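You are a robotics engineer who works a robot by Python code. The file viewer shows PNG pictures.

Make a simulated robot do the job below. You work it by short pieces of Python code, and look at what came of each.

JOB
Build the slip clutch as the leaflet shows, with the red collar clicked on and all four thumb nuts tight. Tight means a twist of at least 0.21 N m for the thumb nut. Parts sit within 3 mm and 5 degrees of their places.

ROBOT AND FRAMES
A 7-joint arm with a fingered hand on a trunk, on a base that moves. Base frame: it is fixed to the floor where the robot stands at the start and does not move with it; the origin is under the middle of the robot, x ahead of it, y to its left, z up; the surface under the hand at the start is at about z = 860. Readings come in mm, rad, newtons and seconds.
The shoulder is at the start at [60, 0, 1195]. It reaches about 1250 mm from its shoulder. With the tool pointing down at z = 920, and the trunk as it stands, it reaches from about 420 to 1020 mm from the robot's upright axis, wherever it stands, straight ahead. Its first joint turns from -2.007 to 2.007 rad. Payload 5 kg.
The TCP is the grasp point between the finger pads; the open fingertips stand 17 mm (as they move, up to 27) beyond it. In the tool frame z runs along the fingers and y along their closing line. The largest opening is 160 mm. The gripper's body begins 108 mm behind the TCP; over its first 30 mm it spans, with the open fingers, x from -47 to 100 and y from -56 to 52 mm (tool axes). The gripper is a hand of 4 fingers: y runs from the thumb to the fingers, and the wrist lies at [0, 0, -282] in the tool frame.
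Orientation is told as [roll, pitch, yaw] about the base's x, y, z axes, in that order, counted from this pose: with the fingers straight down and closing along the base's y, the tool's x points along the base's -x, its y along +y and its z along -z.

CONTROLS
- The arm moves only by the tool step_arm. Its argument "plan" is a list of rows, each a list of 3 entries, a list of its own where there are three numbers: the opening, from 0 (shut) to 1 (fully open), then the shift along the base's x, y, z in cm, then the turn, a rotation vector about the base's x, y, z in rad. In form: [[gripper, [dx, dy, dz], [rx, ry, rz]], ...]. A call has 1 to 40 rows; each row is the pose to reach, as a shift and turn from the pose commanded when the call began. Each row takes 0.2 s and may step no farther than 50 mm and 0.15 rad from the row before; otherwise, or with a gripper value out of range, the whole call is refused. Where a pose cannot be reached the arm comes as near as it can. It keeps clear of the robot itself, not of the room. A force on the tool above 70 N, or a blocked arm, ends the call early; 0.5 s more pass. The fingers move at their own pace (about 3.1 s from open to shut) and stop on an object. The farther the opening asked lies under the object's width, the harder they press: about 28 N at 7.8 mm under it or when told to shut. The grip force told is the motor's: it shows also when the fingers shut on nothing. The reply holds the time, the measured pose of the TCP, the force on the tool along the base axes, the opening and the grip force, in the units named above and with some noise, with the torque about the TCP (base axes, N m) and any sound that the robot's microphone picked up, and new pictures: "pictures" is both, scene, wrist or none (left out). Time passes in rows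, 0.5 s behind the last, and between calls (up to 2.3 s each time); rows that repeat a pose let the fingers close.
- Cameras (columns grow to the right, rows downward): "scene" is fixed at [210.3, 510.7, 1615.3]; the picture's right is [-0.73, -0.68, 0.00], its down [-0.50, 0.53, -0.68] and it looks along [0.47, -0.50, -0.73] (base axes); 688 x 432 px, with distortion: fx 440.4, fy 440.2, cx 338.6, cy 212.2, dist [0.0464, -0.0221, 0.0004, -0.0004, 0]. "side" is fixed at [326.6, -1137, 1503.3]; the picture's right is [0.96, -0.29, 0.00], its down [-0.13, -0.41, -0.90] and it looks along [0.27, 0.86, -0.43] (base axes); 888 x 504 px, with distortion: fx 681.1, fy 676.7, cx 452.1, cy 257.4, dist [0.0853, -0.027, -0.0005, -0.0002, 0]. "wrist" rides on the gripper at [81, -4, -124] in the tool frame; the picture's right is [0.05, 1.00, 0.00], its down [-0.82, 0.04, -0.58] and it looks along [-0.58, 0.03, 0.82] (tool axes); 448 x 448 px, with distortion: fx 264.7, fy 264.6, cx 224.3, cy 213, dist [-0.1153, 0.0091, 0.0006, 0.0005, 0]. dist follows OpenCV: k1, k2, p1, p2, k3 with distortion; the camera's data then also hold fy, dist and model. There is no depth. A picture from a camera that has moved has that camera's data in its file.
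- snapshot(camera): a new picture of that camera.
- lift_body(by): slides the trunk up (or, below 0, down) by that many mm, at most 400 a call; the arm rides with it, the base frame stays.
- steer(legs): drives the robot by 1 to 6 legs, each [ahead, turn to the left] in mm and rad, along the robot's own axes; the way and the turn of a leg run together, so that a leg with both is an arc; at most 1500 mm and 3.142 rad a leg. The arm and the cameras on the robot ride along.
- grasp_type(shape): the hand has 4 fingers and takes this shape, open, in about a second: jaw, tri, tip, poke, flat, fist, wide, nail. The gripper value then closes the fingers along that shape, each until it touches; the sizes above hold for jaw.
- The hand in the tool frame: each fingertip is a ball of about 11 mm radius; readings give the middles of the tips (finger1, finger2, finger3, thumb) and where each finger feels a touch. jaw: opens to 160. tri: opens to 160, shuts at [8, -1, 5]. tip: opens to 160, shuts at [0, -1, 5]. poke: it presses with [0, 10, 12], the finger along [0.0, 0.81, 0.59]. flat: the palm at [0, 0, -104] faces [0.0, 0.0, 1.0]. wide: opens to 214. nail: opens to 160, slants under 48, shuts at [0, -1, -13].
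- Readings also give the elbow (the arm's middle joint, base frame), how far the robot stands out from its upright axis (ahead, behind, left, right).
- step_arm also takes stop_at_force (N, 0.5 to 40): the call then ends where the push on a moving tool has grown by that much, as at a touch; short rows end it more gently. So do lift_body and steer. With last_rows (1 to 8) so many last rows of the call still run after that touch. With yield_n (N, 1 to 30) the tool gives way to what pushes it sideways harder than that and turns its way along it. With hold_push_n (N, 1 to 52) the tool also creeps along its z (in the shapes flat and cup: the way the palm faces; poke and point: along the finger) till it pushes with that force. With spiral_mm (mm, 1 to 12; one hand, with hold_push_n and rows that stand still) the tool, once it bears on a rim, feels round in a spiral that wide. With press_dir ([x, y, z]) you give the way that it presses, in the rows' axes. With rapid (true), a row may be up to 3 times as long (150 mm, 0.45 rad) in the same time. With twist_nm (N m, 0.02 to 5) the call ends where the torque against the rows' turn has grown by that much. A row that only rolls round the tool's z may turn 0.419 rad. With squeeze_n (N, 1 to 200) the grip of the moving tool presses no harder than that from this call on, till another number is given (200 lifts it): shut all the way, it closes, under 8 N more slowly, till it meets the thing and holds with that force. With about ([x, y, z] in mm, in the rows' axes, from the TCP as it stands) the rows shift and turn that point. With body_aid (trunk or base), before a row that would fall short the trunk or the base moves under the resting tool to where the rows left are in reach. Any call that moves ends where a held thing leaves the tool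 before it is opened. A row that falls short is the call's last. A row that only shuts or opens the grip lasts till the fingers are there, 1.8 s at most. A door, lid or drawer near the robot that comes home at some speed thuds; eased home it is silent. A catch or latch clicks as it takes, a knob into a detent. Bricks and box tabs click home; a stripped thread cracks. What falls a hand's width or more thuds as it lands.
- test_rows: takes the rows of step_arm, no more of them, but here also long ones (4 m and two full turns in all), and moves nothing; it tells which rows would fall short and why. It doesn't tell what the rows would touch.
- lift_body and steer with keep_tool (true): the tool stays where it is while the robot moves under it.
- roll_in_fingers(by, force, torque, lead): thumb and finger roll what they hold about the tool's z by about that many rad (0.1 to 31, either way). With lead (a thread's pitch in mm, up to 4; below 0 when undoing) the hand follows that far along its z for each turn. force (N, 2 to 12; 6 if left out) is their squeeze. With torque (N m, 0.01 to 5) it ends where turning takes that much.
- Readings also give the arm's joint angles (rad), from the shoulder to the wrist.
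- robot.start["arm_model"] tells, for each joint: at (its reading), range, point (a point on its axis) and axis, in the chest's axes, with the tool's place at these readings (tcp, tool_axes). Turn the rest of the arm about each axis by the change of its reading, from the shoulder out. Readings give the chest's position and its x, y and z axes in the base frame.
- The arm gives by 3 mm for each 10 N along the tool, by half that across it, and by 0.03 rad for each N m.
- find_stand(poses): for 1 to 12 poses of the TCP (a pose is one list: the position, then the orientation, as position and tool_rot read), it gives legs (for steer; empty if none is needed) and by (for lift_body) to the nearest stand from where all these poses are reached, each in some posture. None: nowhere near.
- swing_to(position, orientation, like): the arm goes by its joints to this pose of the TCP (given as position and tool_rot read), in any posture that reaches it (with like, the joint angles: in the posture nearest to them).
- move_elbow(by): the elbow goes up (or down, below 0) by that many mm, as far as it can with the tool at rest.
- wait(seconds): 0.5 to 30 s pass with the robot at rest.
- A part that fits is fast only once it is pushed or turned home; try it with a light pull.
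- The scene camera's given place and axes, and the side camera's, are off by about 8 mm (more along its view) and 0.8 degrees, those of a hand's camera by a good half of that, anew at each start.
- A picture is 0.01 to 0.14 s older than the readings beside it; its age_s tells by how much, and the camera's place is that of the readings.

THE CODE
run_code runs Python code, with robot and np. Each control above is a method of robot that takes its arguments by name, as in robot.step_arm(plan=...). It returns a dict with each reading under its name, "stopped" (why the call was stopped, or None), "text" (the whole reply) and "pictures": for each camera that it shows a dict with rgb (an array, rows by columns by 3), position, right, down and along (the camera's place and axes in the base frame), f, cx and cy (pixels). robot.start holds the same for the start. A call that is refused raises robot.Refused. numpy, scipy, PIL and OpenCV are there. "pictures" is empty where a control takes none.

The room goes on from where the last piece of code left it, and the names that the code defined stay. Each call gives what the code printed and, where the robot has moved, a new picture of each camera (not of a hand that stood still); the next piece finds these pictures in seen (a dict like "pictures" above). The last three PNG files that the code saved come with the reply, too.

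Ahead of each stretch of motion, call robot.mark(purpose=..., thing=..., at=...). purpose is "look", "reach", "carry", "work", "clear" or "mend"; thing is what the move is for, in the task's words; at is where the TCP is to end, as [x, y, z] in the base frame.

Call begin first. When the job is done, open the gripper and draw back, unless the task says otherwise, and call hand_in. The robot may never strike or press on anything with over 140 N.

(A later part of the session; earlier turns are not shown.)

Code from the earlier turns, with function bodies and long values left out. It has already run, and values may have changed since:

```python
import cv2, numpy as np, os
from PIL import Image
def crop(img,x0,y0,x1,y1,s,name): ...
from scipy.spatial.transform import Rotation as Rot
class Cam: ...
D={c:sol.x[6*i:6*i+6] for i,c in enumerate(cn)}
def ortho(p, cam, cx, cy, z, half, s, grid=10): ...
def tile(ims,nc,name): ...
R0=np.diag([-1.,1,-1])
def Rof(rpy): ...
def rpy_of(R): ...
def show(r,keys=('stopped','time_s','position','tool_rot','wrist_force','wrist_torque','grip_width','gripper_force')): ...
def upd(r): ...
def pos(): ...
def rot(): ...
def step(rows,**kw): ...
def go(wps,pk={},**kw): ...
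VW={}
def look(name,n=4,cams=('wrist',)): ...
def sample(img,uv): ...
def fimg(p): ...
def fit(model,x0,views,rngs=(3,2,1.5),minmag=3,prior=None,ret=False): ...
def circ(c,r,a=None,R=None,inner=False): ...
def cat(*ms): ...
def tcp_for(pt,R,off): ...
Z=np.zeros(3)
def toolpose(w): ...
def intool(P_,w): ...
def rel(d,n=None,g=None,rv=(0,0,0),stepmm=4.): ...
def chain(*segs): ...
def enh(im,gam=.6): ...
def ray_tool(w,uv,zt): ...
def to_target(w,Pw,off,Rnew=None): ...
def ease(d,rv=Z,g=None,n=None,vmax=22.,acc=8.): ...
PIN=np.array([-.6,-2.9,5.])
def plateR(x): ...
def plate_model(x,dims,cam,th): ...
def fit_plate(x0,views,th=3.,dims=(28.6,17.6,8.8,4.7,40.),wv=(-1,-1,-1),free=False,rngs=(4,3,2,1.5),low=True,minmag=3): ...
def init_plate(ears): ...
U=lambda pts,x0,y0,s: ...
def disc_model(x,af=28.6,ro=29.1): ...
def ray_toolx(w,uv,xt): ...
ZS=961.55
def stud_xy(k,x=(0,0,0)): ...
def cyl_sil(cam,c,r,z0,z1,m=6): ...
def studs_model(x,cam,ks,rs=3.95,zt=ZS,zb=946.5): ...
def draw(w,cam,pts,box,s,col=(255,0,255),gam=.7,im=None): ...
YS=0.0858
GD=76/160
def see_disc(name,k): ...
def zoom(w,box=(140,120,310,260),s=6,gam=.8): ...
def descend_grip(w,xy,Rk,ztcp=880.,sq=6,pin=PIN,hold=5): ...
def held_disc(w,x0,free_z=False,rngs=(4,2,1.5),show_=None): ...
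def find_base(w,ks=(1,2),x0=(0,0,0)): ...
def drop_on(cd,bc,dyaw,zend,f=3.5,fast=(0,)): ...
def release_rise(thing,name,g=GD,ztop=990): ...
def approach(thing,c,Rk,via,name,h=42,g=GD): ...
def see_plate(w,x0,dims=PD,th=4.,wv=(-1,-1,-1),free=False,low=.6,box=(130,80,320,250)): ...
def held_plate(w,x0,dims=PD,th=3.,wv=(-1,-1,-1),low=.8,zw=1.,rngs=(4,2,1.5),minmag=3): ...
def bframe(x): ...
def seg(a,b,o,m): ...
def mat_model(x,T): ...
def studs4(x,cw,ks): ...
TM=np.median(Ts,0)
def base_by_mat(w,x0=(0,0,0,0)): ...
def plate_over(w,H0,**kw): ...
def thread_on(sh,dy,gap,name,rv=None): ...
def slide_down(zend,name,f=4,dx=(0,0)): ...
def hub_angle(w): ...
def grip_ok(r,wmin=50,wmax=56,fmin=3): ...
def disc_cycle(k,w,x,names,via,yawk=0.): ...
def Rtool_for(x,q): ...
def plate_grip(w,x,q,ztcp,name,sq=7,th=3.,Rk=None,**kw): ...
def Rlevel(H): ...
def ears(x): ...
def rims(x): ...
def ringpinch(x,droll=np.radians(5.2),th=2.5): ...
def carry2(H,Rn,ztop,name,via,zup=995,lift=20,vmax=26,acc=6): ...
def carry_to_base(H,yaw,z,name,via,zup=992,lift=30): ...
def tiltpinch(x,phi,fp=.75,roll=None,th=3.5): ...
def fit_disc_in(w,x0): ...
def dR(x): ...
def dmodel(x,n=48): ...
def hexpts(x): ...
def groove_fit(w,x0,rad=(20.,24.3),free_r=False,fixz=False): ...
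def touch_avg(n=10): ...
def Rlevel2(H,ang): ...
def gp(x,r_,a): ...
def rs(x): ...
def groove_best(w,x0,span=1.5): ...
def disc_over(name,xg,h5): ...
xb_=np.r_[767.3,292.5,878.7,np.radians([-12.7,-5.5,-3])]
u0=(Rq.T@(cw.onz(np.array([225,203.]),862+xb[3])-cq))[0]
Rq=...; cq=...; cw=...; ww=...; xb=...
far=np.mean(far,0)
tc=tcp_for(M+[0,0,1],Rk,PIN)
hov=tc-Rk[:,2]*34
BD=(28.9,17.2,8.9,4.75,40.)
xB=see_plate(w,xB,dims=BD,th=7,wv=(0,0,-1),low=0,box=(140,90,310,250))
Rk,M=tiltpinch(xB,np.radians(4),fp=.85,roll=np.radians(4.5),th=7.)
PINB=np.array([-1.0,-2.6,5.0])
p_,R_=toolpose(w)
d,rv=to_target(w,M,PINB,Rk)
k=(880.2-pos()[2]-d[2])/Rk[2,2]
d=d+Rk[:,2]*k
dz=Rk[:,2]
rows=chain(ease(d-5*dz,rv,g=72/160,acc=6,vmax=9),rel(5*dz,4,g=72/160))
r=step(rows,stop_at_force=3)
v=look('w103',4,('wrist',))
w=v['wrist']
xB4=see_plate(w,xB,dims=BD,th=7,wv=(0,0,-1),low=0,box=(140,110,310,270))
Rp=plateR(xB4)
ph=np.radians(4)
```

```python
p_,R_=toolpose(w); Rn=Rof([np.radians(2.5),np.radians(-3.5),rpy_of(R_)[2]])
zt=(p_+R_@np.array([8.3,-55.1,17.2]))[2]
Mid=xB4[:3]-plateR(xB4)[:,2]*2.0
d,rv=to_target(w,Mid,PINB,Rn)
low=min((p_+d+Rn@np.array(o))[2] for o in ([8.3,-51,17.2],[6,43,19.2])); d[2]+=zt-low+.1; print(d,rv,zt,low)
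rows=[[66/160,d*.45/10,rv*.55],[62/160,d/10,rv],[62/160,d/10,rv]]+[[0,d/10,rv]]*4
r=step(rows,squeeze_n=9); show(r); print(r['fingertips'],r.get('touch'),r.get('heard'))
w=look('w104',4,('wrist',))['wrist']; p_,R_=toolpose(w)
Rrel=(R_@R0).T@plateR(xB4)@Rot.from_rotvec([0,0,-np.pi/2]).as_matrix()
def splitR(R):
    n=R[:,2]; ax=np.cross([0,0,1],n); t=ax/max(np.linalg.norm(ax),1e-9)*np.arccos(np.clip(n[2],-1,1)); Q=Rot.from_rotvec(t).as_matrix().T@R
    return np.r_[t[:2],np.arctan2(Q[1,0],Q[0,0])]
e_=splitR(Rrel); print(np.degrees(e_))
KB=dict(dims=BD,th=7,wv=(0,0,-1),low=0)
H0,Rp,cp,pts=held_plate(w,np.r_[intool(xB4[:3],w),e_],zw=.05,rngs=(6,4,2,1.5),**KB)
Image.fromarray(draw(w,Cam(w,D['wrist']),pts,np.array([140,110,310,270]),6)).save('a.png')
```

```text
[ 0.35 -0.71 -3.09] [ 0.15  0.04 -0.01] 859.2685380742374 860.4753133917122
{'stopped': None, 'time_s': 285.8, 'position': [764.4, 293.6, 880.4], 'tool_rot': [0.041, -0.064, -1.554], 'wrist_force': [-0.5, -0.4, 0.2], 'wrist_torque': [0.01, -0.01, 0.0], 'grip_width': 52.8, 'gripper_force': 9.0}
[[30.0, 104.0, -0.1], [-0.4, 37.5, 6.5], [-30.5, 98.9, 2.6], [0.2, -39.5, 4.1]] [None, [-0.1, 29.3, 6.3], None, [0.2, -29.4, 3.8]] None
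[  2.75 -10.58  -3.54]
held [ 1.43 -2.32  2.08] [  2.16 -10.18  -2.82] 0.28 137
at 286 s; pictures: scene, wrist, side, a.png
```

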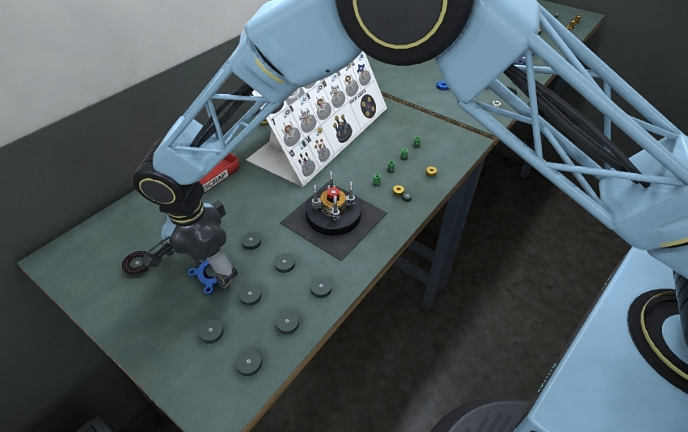

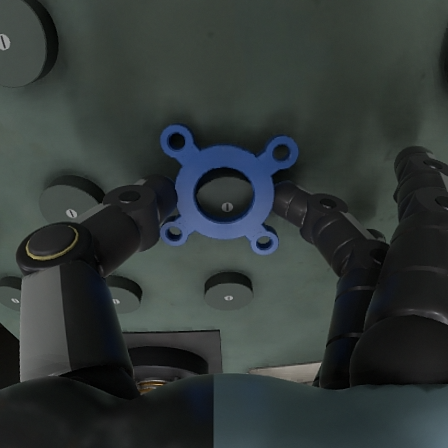

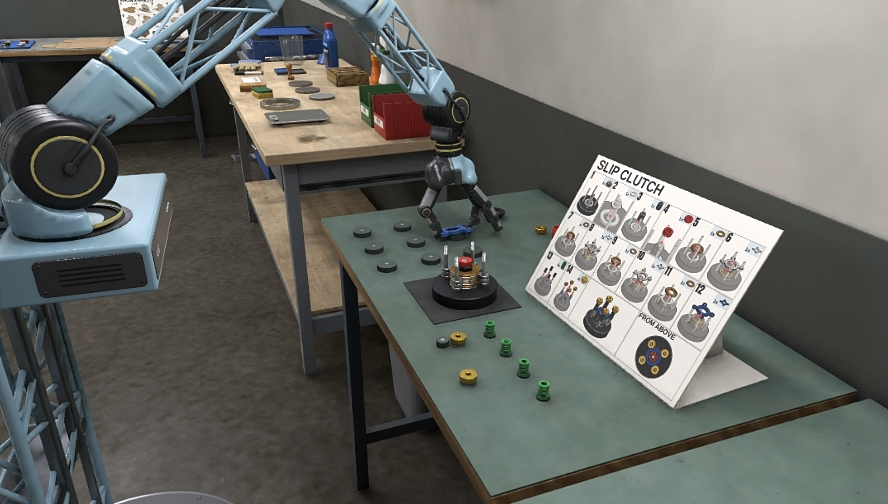

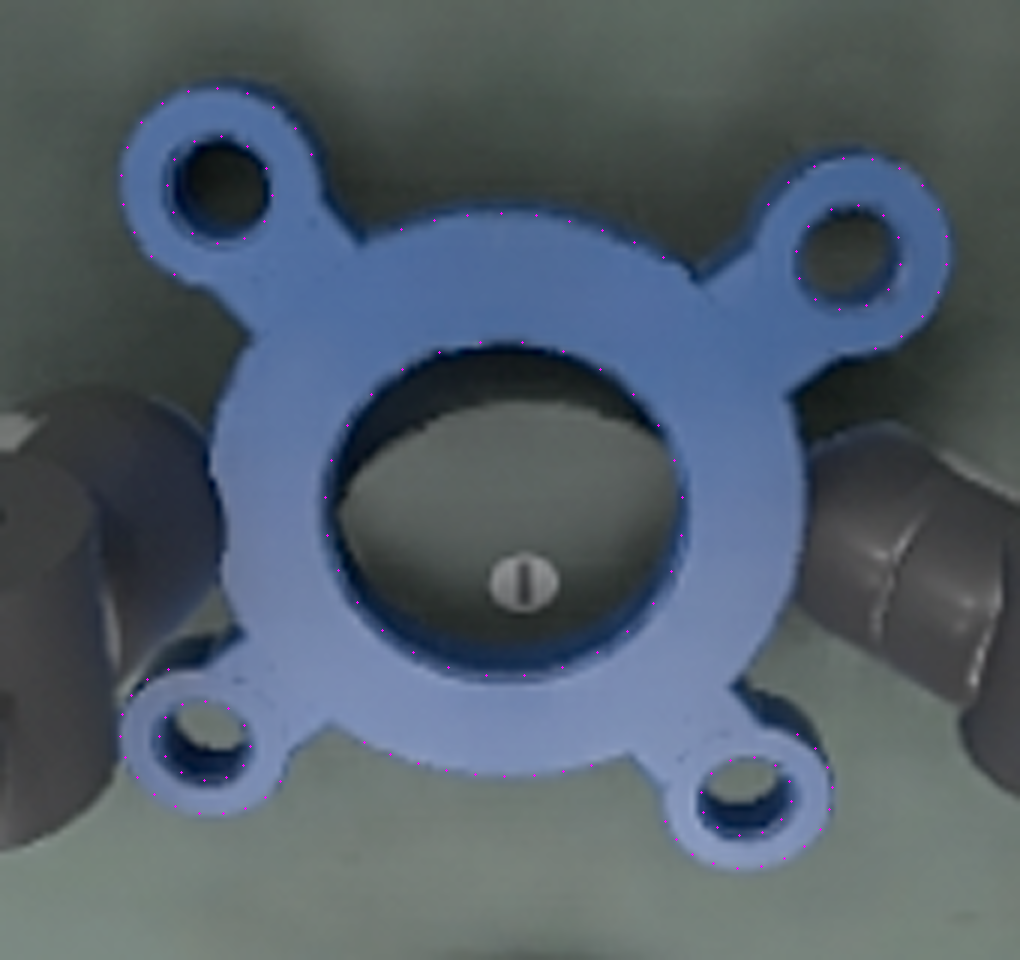

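```python
def mat_model_q(x):
    R,c=bframe(x); zm=862.
    ms=[seg([-85,TM[4]-TM[5]*85,zm],[72,TM[4]+TM[5]*72,zm],[0,1,0],30),seg([TM[0]-TM[1]*10,-10,zm],[TM[0]+TM[1]*85,85,zm],[-1,0,0],25),seg([83.9,-10,zm],[83.8,85,zm],[1,0,0],25)]
    P_,T_,O_=cat(*ms); return P_@R.T+c,T_@R.T,O_@R.T
def base_by_mat_q(w,x0=(0,0,0,0)):
    cw=Cam(w,D['wrist']); f=lambda x,i:(*mat_model_q(x),(-1,2,-.5))
    x,e,n=fit(f,x0,[(fimg(w),cw)],(6,4,2,1.5),minmag=1.5); print('mat',x[[0,1,3]],np.degrees(x[2]).round(2),round(e,2),n); return x
Rn=Rlevel2(H0,YS-np.pi/2); print(rpy_of(Rn))
robot.mark(purpose='carry',thing='blue plate',at=[704,-2,929])
w=carry2(H0,Rn,977,'w105',[([745,215,985],Rn,0)],zup=1000,lift=35)
def blue_over(w,H0):
    H,Rp,cp,pts=held_plate(w,H0,zw=.1,**KB); xb=base_by_mat_q(w); R,c=bframe(xb); cw=Cam(w,D['wrist'])
    bs=find_base(w,ks=(0,1),x0=xb[:3])
    yawp=np.arctan2(Rp[1,0]-Rp[0,1],Rp[0,0]+Rp[1,1]); dy=(YS+xb[2]-yawp+np.pi/4)%(np.pi/2)-np.pi/4
    cb=cp-Rp[:,2]*7
    print('plate bottom',cb,'base',c[:2],'studs',bs[0],'shift',c[:2]-cb[:2],'dyaw',np.degrees(dy).round(2),'normal',Rp[:,2].round(3)*57.3,'gap',cb[2]-(ZS+xb[3]))
    bx=np.array([140,95,310,265]); im=draw(w,cw,pts,bx,6)
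    tops=np.concatenate([circ(np.r_[stud_xy(k,xb),ZS+xb[3]],3.4,np.linspace(0,6.28,20))[0] for k in range(4)]+[circ(np.r_[stud_xy(k,xb),945.6+xb[3]],4,np.linspace(0,6.28,20))[0] for k in range(4)])
    Image.fromarray(draw(w,cw,tops,bx,6,(0,255,255),im=im)).save('a.png')
    return H,c[:2]-cb[:2],dy,cb[2]-(ZS+xb[3]),Rp
H2,sh,dy,gap,Rp=blue_over(w,H0)
crop(VW['w105']['side']['rgb'],425,200,510,310,9,'b.png')
```

```text
[-0.04  0.18 -1.44]
{'stopped': None, 'time_s': 290.3, 'position': [706.9, -4.6, 979.0], 'tool_rot': [-0.038, 0.183, -1.438], 'wrist_force': [1.1, 0.8, -1.4], 'wrist_torque': [0.02, 0.0, 0.0], 'grip_width': 52.8, 'gripper_force': 9.2}
[704.7   -3.68 978.71] [None, [-0.4, 28.8, 7.9], None, [0.9, -29.0, 4.2]] None
held [ 1.7  -2.36  2.62] [  1.75 -12.53  -2.81] 0.27 131
mat [-4.16  1.98 -0.22] 0.01 0.11 80
base [-3.37  2.2 ] -0.05804371015779083 0.25 23
plate bottom [704.25  -2.26 969.41] base [697.54  -0.47] studs [698.33  -0.25] shift [-6.71  1.79] dyaw -0.04 normal [ 0.11  2.06 57.24] gap 8.079770189340707
at 290 s; pictures: scene, wrist, side, a.png, b.png
```

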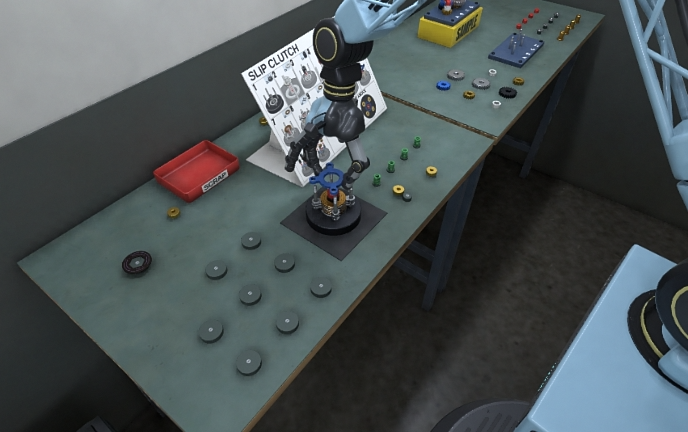

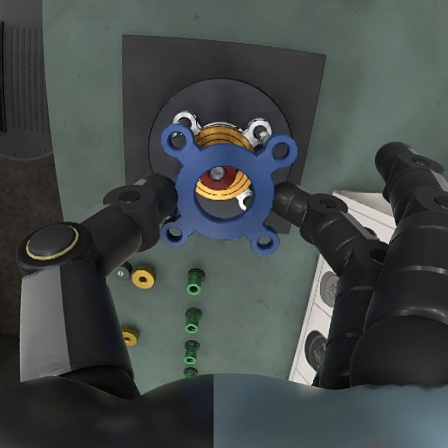

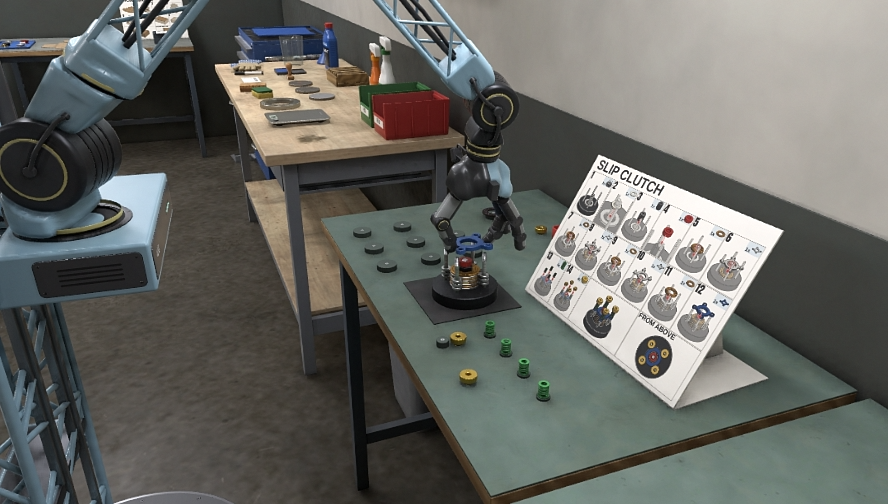

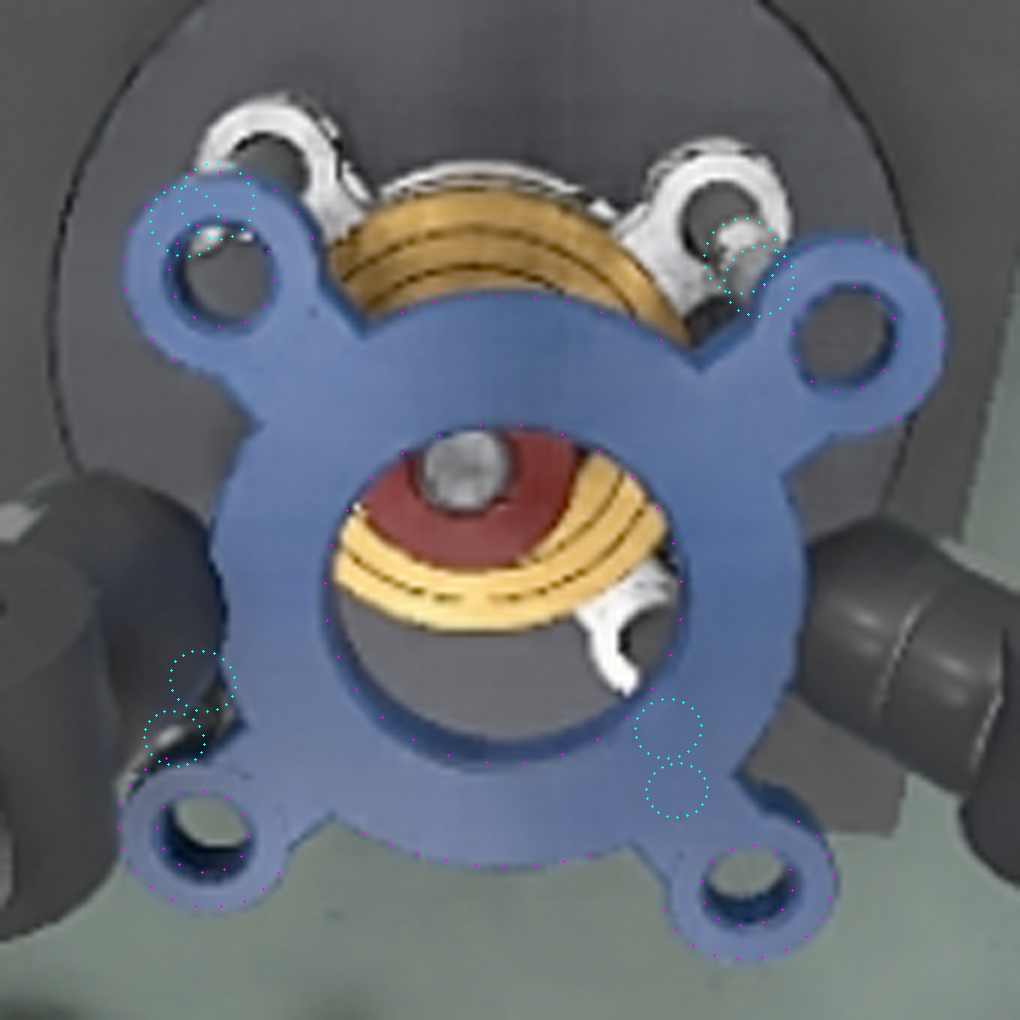

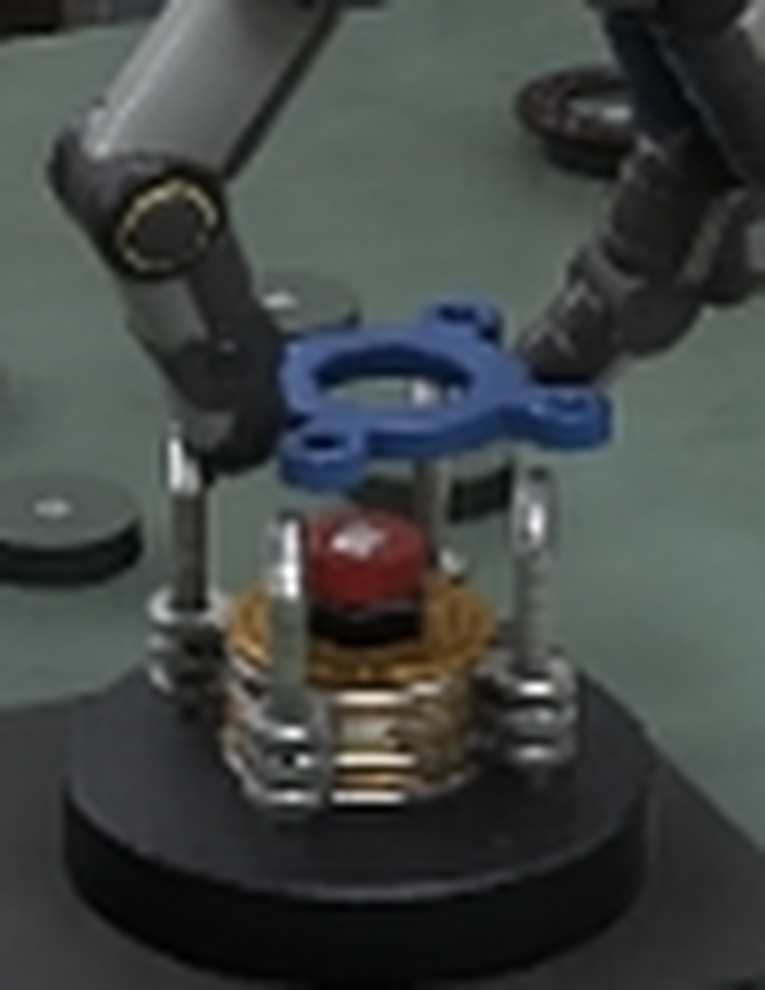

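```python
r=step(rel([sh[0]+.2,sh[1]-.4,-(gap-3.5)],3,rv=[.043,0,dy])); show(r); print(r.get('touch'))
v=look('w106',4,('wrist','side')); w=v['wrist']
H3,sh,dy,gap,Rp=blue_over(w,H2)
crop(v['side']['rgb'],425,200,510,310,9,'b.png')
```

```text
{'stopped': None, 'time_s': 291.4, 'position': [699.2, -4.1, 975.5], 'tool_rot': [-0.029, 0.225, -1.437], 'wrist_force': [-0.8, -0.4, -1.5], 'wrist_torque': [0.0, -0.02, 0.0], 'grip_width': 52.8, 'gripper_force': 9.2}
[None, [-0.7, 28.4, 6.1], None, [-0.1, -29.3, 4.1]]
held [ 1.62 -2.19  2.7 ] [  1.47 -12.68  -2.58] 0.34 130
mat [-4.82 -0.04  0.38] 0.01 0.12 80
base [-4.28  0.29] -0.015464048597876466 0.38 31
plate bottom [696.83  -2.42 964.6 ] base [696.88  -2.49] studs [697.42  -2.16] shift [ 0.06 -0.07] dyaw -0.3 normal [ 0.29 -0.06 57.3 ] gap 2.6712334371625275
at 291 s; pictures: scene, wrist, side, a.png, b.png
```

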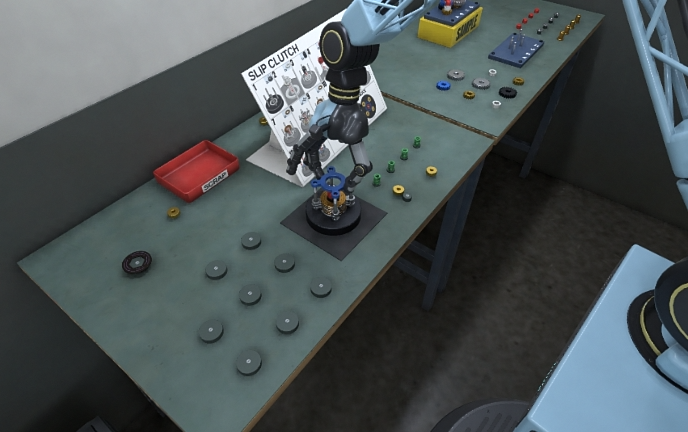

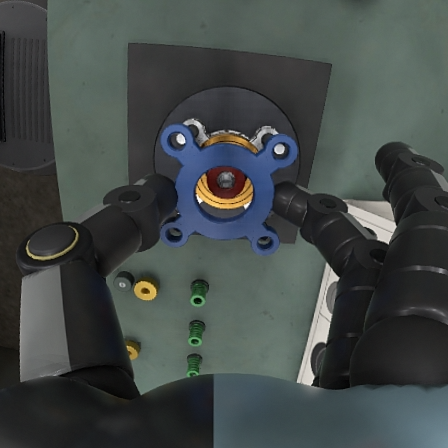

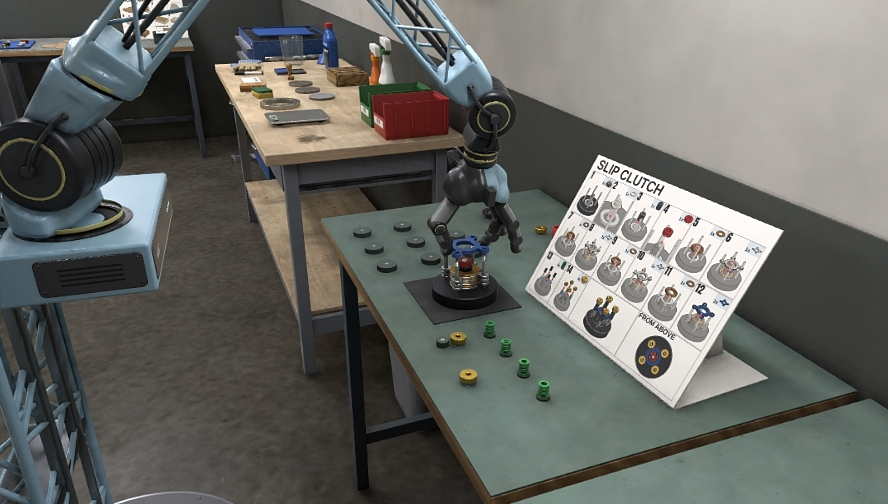

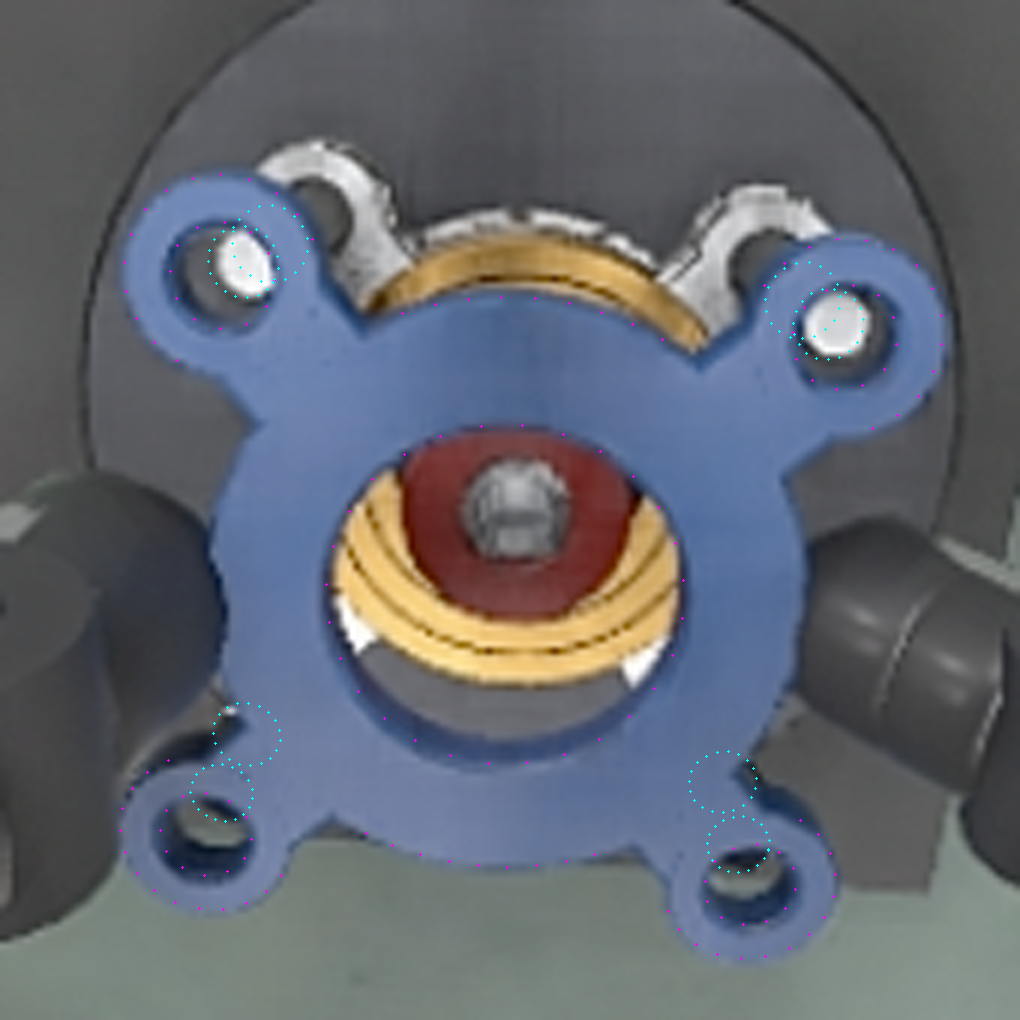

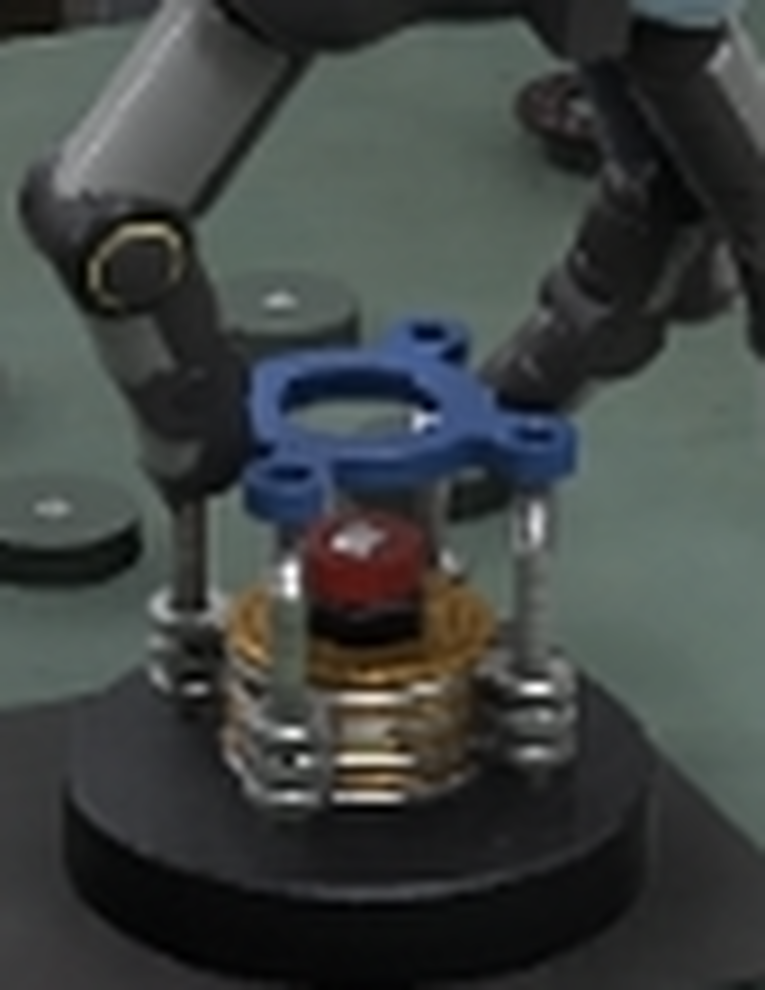

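```python
rows=chain(rel([.4,.1,-2],1,rv=[0,0,dy*.5]),rel([0,0,-9],6),rel([0,0,-29],6),rel([0,0,-7],4))
r=step(rows,stop_at_force=3.5); show(r); print(r.get('touch'),r.get('heard'))
v=look('w107',3,('wrist','side')); Image.fromarray(zoom(v['wrist'],(140,100,310,280))).save('a.png'); crop(v['side']['rgb'],425,210,510,310,10,'b.png')
```

```text
{'stopped': "stopped in row 17: the force on the tool changed by as much as was asked; the commanded pose now lies on the row's line, as far along as the tool got", 'time_s': 295.6, 'position': [698.8, -4.3, 928.8], 'tool_rot': [-0.027, 0.225, -1.437], 'wrist_force': [0.9, -0.3, 0.0], 'wrist_torque': [-0.02, -0.04, 0.02], 'grip_width': 52.2, 'gripper_force': 8.9}
[None, [-0.4, 28.8, 6.9], None, [-0.3, -28.4, 3.9]] None
at 296 s; pictures: scene, wrist, side, a.png, b.png
```

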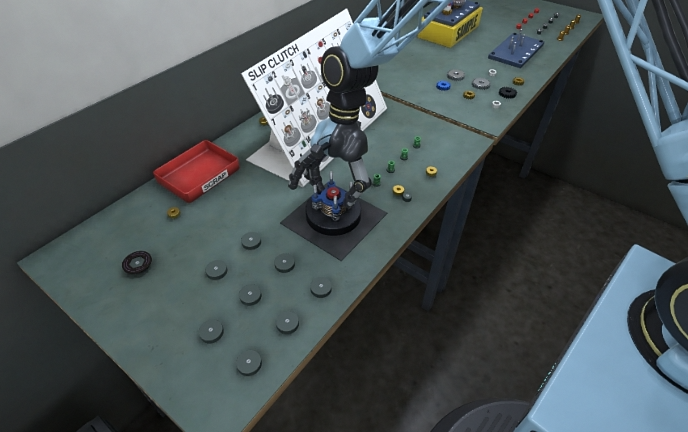

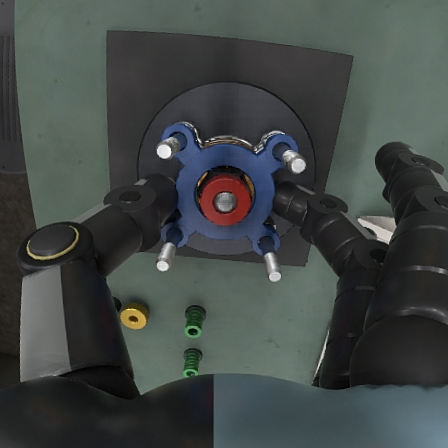

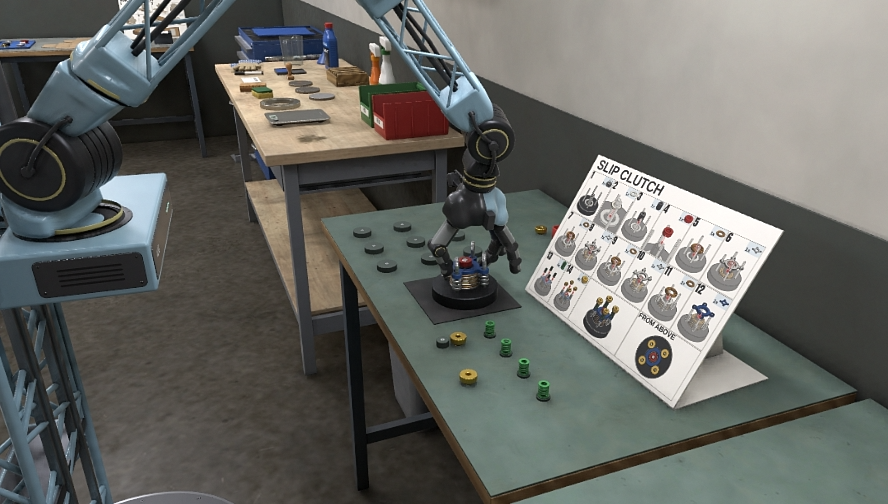

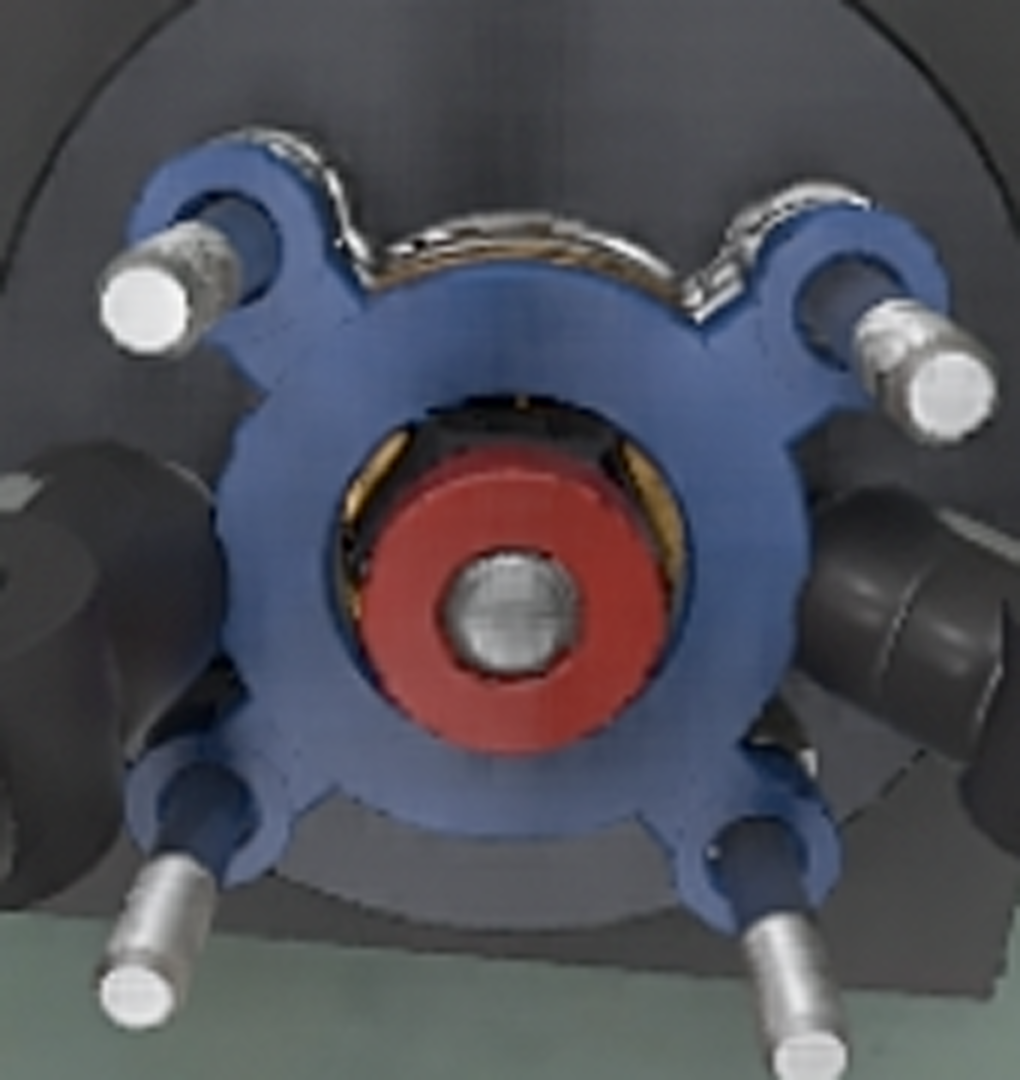

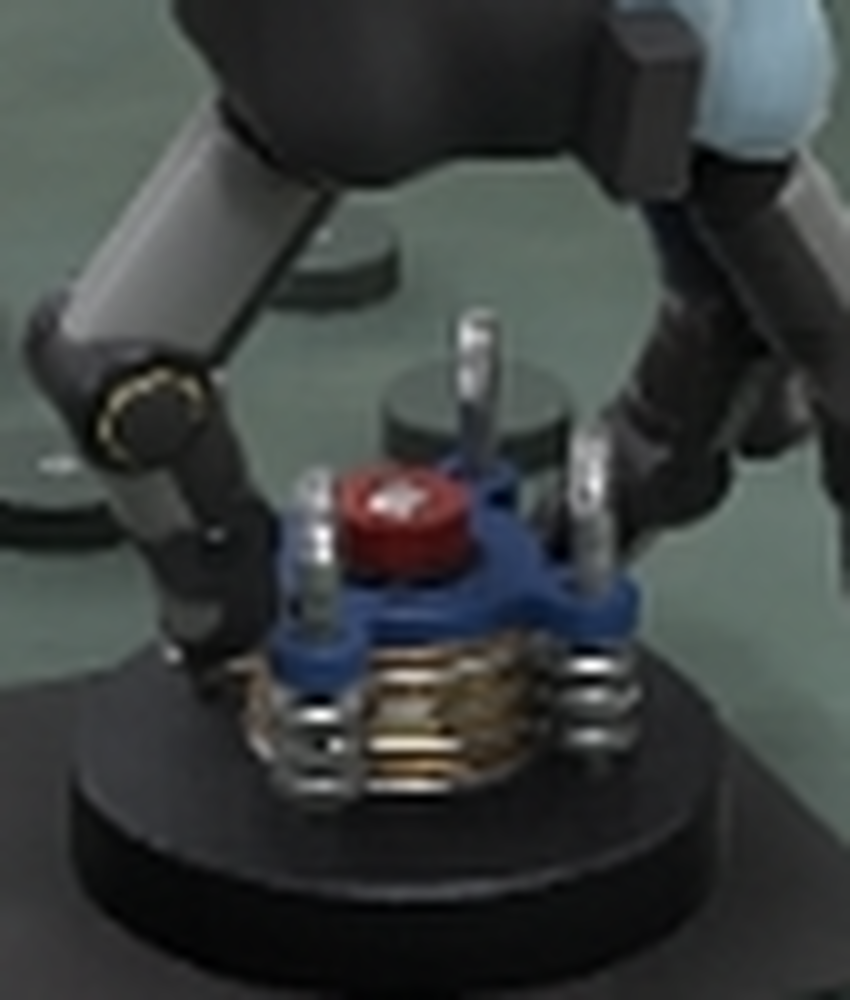

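```python
p=pos(); robot.mark(purpose='clear',thing='blue plate',at=[p[0],p[1],992])
r=step([[64/160,Z,Z],[68/160,[0,0,.1],Z]]+ease([0,0,992-p[2]],g=68/160,vmax=30,acc=10)); show(r); print(r.get('heard'))
v=look('w108',4,('wrist','side')); tile([zoom(v['wrist'],(160,85,290,215),6),zoom(v['side'],(430,240,500,312),10)],2,'b.png')
SP=[np.array([698.9,-157.9,885.9]),np.array([704.4,-222.2,885.9]),np.array([710.2,-286.9,885.9]),np.array([715.9,-351.6,885.9])]
GS=32/160; YT=[YS-np.radians(135),YS-np.radians(45)]
Rk=Rof([0,0,YT[0]])
tc=tcp_for(SP[0]+[0,0,-7],Rk,PIN)
robot.mark(purpose='reach',thing='green spring',at=list(tc))
r=go([([700,-105,990],Rof([0,0.05,-2.0]),GS),(tc+[0,0,34],Rk,GS)],pk=dict(blend=40,vmax=36)); r=upd(robot.wait(seconds=.5)); show(r); print(r['fingertips'])
w=look('w109',5,('wrist',))['wrist']; Image.fromarray(zoom(w,(180,130,270,220),11)).save('a.png')
```

```text
{'stopped': None, 'time_s': 298.4, 'position': [698.0, -3.0, 992.4], 'tool_rot': [-0.027, 0.225, -1.437], 'wrist_force': [-0.1, -0.2, 0.4], 'wrist_torque': [0.0, -0.01, 0.0], 'grip_width': 68.0, 'gripper_force': 0.0}
None
{'stopped': None, 'time_s': 301.2, 'position': [703.6, -159.7, 918.5], 'tool_rot': [-0.002, -0.003, -2.269], 'wrist_force': [-0.4, 0.3, 0.2], 'wrist_torque': [0.01, 0.02, 0.01], 'grip_width': 31.7, 'gripper_force': 0.1}
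[[29.7, 124.9, -15.6], [0.0, 25.7, 5.7], [-29.0, 123.4, -14.4], [0.2, -28.7, 3.7]]
at 301 s; pictures: scene, wrist, side, b.png, a.png
```

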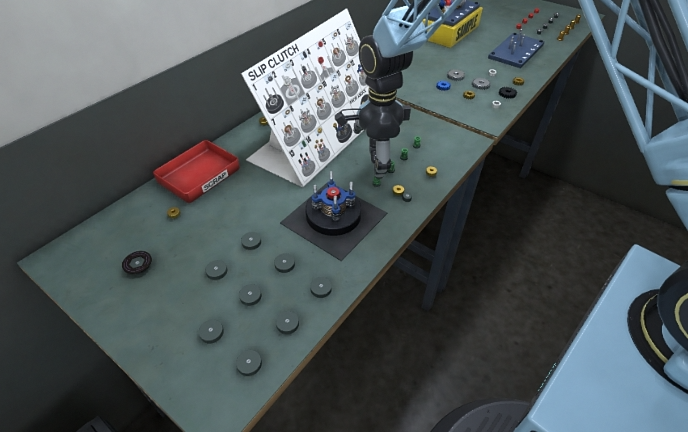

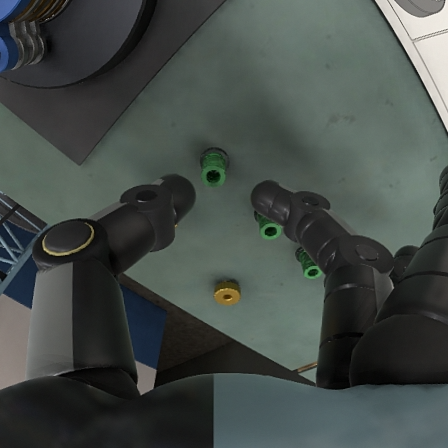

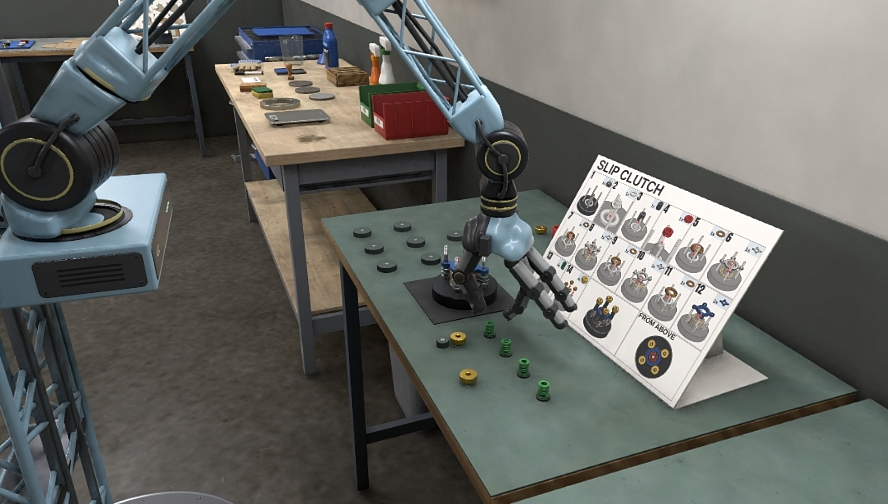

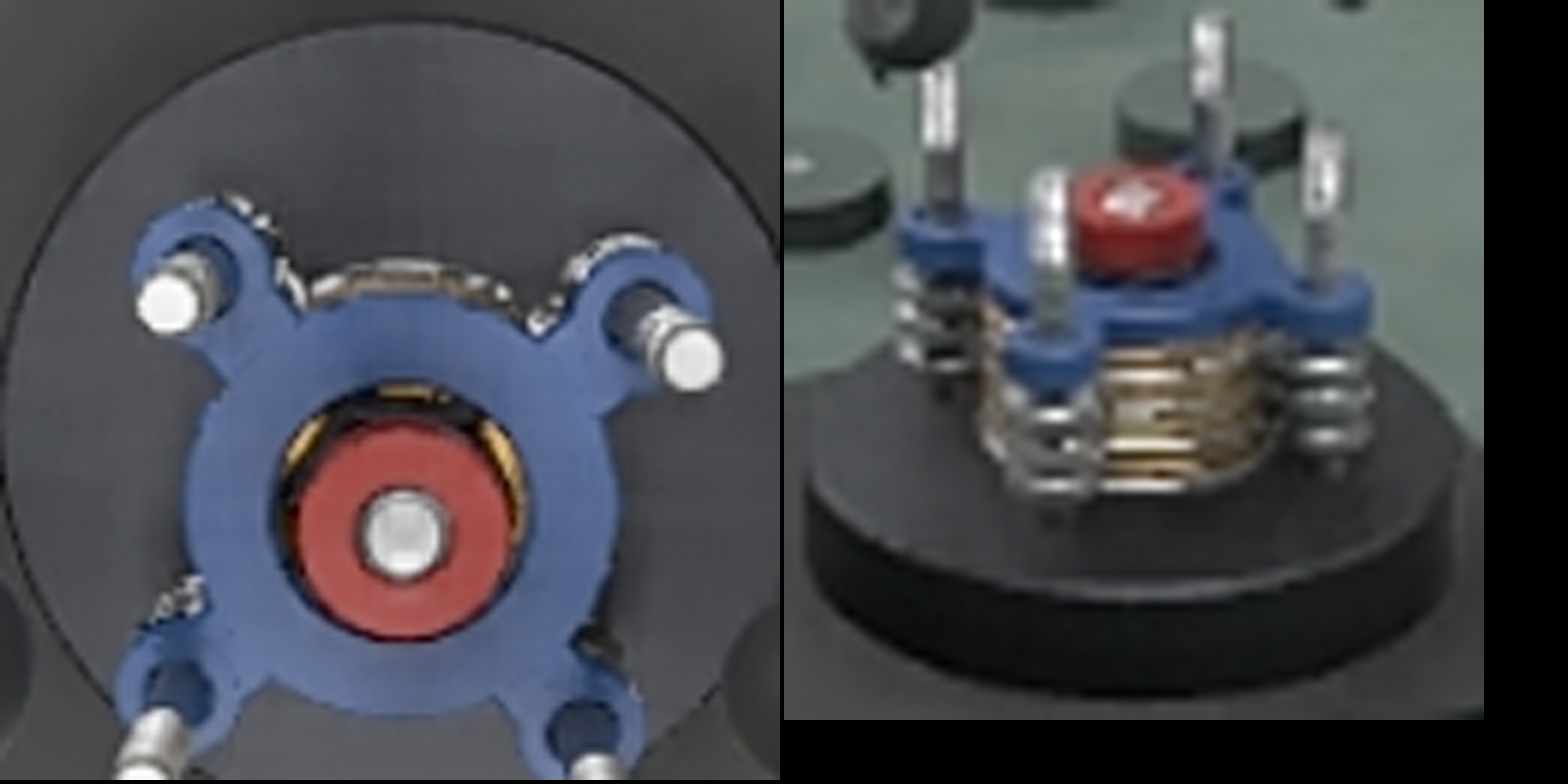

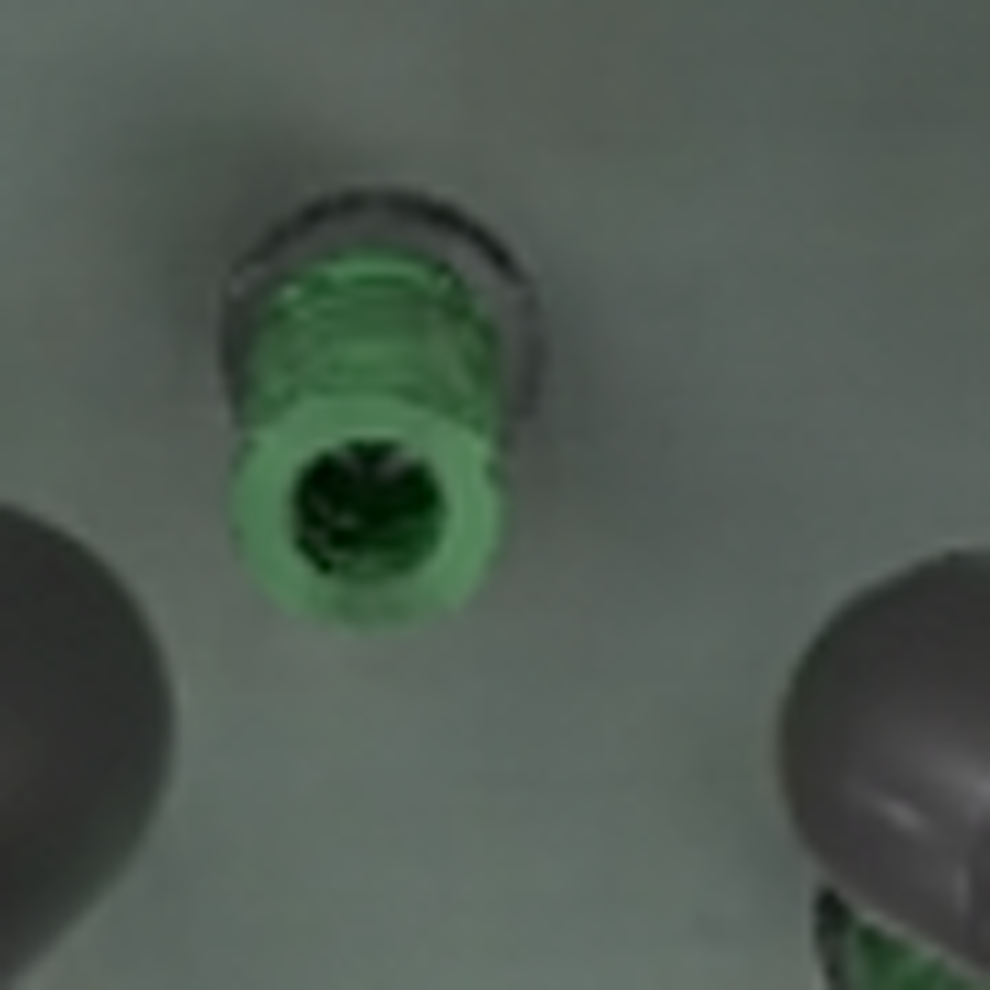

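```python
def spring_pts(cw,top,Rs,ro,ri,L,sides=True,bottom=True,top_arc=1.75):
    v=Rs.T@(cw.C-top); a0=np.arctan2(v[1],v[0]); ms=[]; W=[]
    m=circ(top,ro,a0+np.pi+np.linspace(-top_arc,top_arc,22),Rs); ms.append(m); W+= [(1,-2,1)]*22
    m=circ(top,ri,np.linspace(0,2*np.pi,20,endpoint=False),Rs,True); ms.append(m); W+=[(-1,-1.5,-1)]*20
    m=circ(top,ro,a0+np.linspace(-1.0,1.0,10),Rs); ms.append(m); W+=[(-1,-1.5,-1)]*10
    if bottom: m=circ(top-Rs[:,2]*L,ro,a0+np.linspace(-1.25,1.25,16),Rs); ms.append(m); W+=[(1,-2,1)]*16
    return (*cat(*ms),np.array(W,float))
cw=Cam(w,D['wrist']); c0=cw.onz(np.array([180+369/11-.5,130+514/11-.5]),885.9); print(c0)
print(cw.onz(np.array([180+380/11-.5,130+247/11-.5]),863.),cw.onz(np.array([180+383/11-.5,130+190/11-.5]),860.3),cw.onz(np.array([180+383/11-.5,130+213/11-.5]),863),cw.C)
```

```text
[ 694.97 -154.39  885.9 ]
[ 699.8 -148.   863. ] [ 701.71 -145.74  860.3 ] [ 701.45 -146.23  863.  ] [ 752.23  -92.83 1045.56]
at 301 s; pictures: none, as the robot has not moved
```

```python
def edges(img,uv,nrm,rng=2.5,sign=None,wv=None):
    t=np.arange(-rng,rng+.01,.125)
    pts=uv[:,None,:]+t[None,:,None]*nrm[:,None,:]
    I=sample(img,pts); g=(I[:,4:]-I[:,:-4]); tt=t[2:-2]
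    if wv is not None:
        wv=np.array(wv,float); sc=g@wv if wv.ndim==1 else (g*wv[:,None,:]).sum(-1)
    elif sign is None: sc=np.linalg.norm(g,axis=-1)
    else: sc=sign*g.mean(-1)
    k=np.argmax(sc,1); ok=(k>0)&(k<len(tt)-1)
    off=np.zeros(len(uv)); mag=sc[np.arange(len(uv)),k]
    for i in range(len(uv)):
        m=(np.abs(tt-tt[k[i]])<1.2)&(sc[i]>.5*mag[i])
        ww=(sc[i,m]-.5*mag[i]); off[i]=(tt[m]*ww).sum()/max(ww.sum(),1e-9)
    H,W=img.shape[:2]
    ok&=(uv[:,0]>2)&(uv[:,0]<W-3)&(uv[:,1]>2)&(uv[:,1]<H-3)
    return uv+off[:,None]*nrm,mag*ok
f=lambda x,i:spring_pts(cw,np.r_[x[:2],885.9],np.eye(3),x[2],x[3],x[4])
xs,e,n=fit(f,[c0[0],c0[1],8.15,4.7,23],[(fimg(w),cw)],(2.5,1.5,1.5),minmag=2); print(xs,e,n)
Image.fromarray(draw(w,cw,f(xs,0)[0],np.array([190,135,240,195]),16)).save('a.png')
def mat_all(x,n=44):
    R,c=bframe(x); zm=862.
    ms=[seg([TM[0]-TM[1]*78,-78,zm],[TM[0]+TM[1]*88,88,zm],[-1,0,0],n),seg([83.9,-78,zm],[83.8,88,zm],[1,0,0],n),seg([-90,TM[2]-TM[3]*90,zm],[77,TM[2]+TM[3]*77,zm],[0,-1,0],n),seg([-90,TM[4]-TM[5]*90,zm],[77,TM[4]+TM[5]*77,zm],[0,1,0],n)]
    P_,T_,O_=cat(*ms); return P_@R.T+c,T_@R.T,O_@R.T
def base_any(w,x0=(0,0,0,0),quiet=False):
    cw=Cam(w,D['wrist']); img=fimg(w); x=np.array(x0,float)
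    for mg,rn in ((9,(7,4)),(4,(2.5,1.5))):
        P_,T_,O_=mat_all(x); uv=cw.proj(P_); o=cw.proj(P_+O_)-uv; o/=np.linalg.norm(o,axis=1,keepdims=True)
        ins=(uv>mg+1).all(1)&(uv<446-mg).all(1)&((P_-cw.C)@np.array(w['along'])>40)
        uvc=np.clip(uv,mg+1,446-mg); a=sample(img,(uvc+mg*o)[:,None,:])[:,0]; b=sample(img,(uvc-mg*o)[:,None,:])[:,0]
        gr=lambda c:c[:,1]-(c[:,0]+c[:,2])/2
        ok=ins&(gr(a)>5)&(np.abs(gr(b))<4.5)&(b.mean(1)>45)&(b.mean(1)<125)
        f=lambda x,i:(*[q[ok] for q in mat_all(x)],(-1,2,-.5))
        x,e,n=fit(f,x,[(img,cw)],rn,minmag=1.5,prior=lambda x:np.array([x[3]*.05]))
    if not quiet: print('mat',x[[0,1,3]],np.degrees(x[2]).round(2),round(e,2),n,ok.reshape(4,-1).sum(1))
    return x
for nm in ['w101','w105','w106','w107','w108']: base_any(VW[nm]['wrist'],(-3,0,0,0) if nm!='w101' else (0,0,0,0))
```

```text
[ 694.79 -154.36    8.33    4.83   21.84] 0.10870489038926912 68
mat [-0.27  0.04  0.8 ] -0.12 0.1 137 [44 31 35 26]
mat [-4.16  1.98 -0.15] 0.0 0.1 113 [35 32  1 44]
mat [-4.79 -0.04  0.53] 0.03 0.13 112 [33 31  3 44]
mat [-4.32  0.84 -0.29] 0.03 0.12 121 [30 21 27 44]
mat [-4.03  0.62  0.62] 0.06 0.12 150 [31 33 41 44]
at 301 s; pictures: a.png
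```

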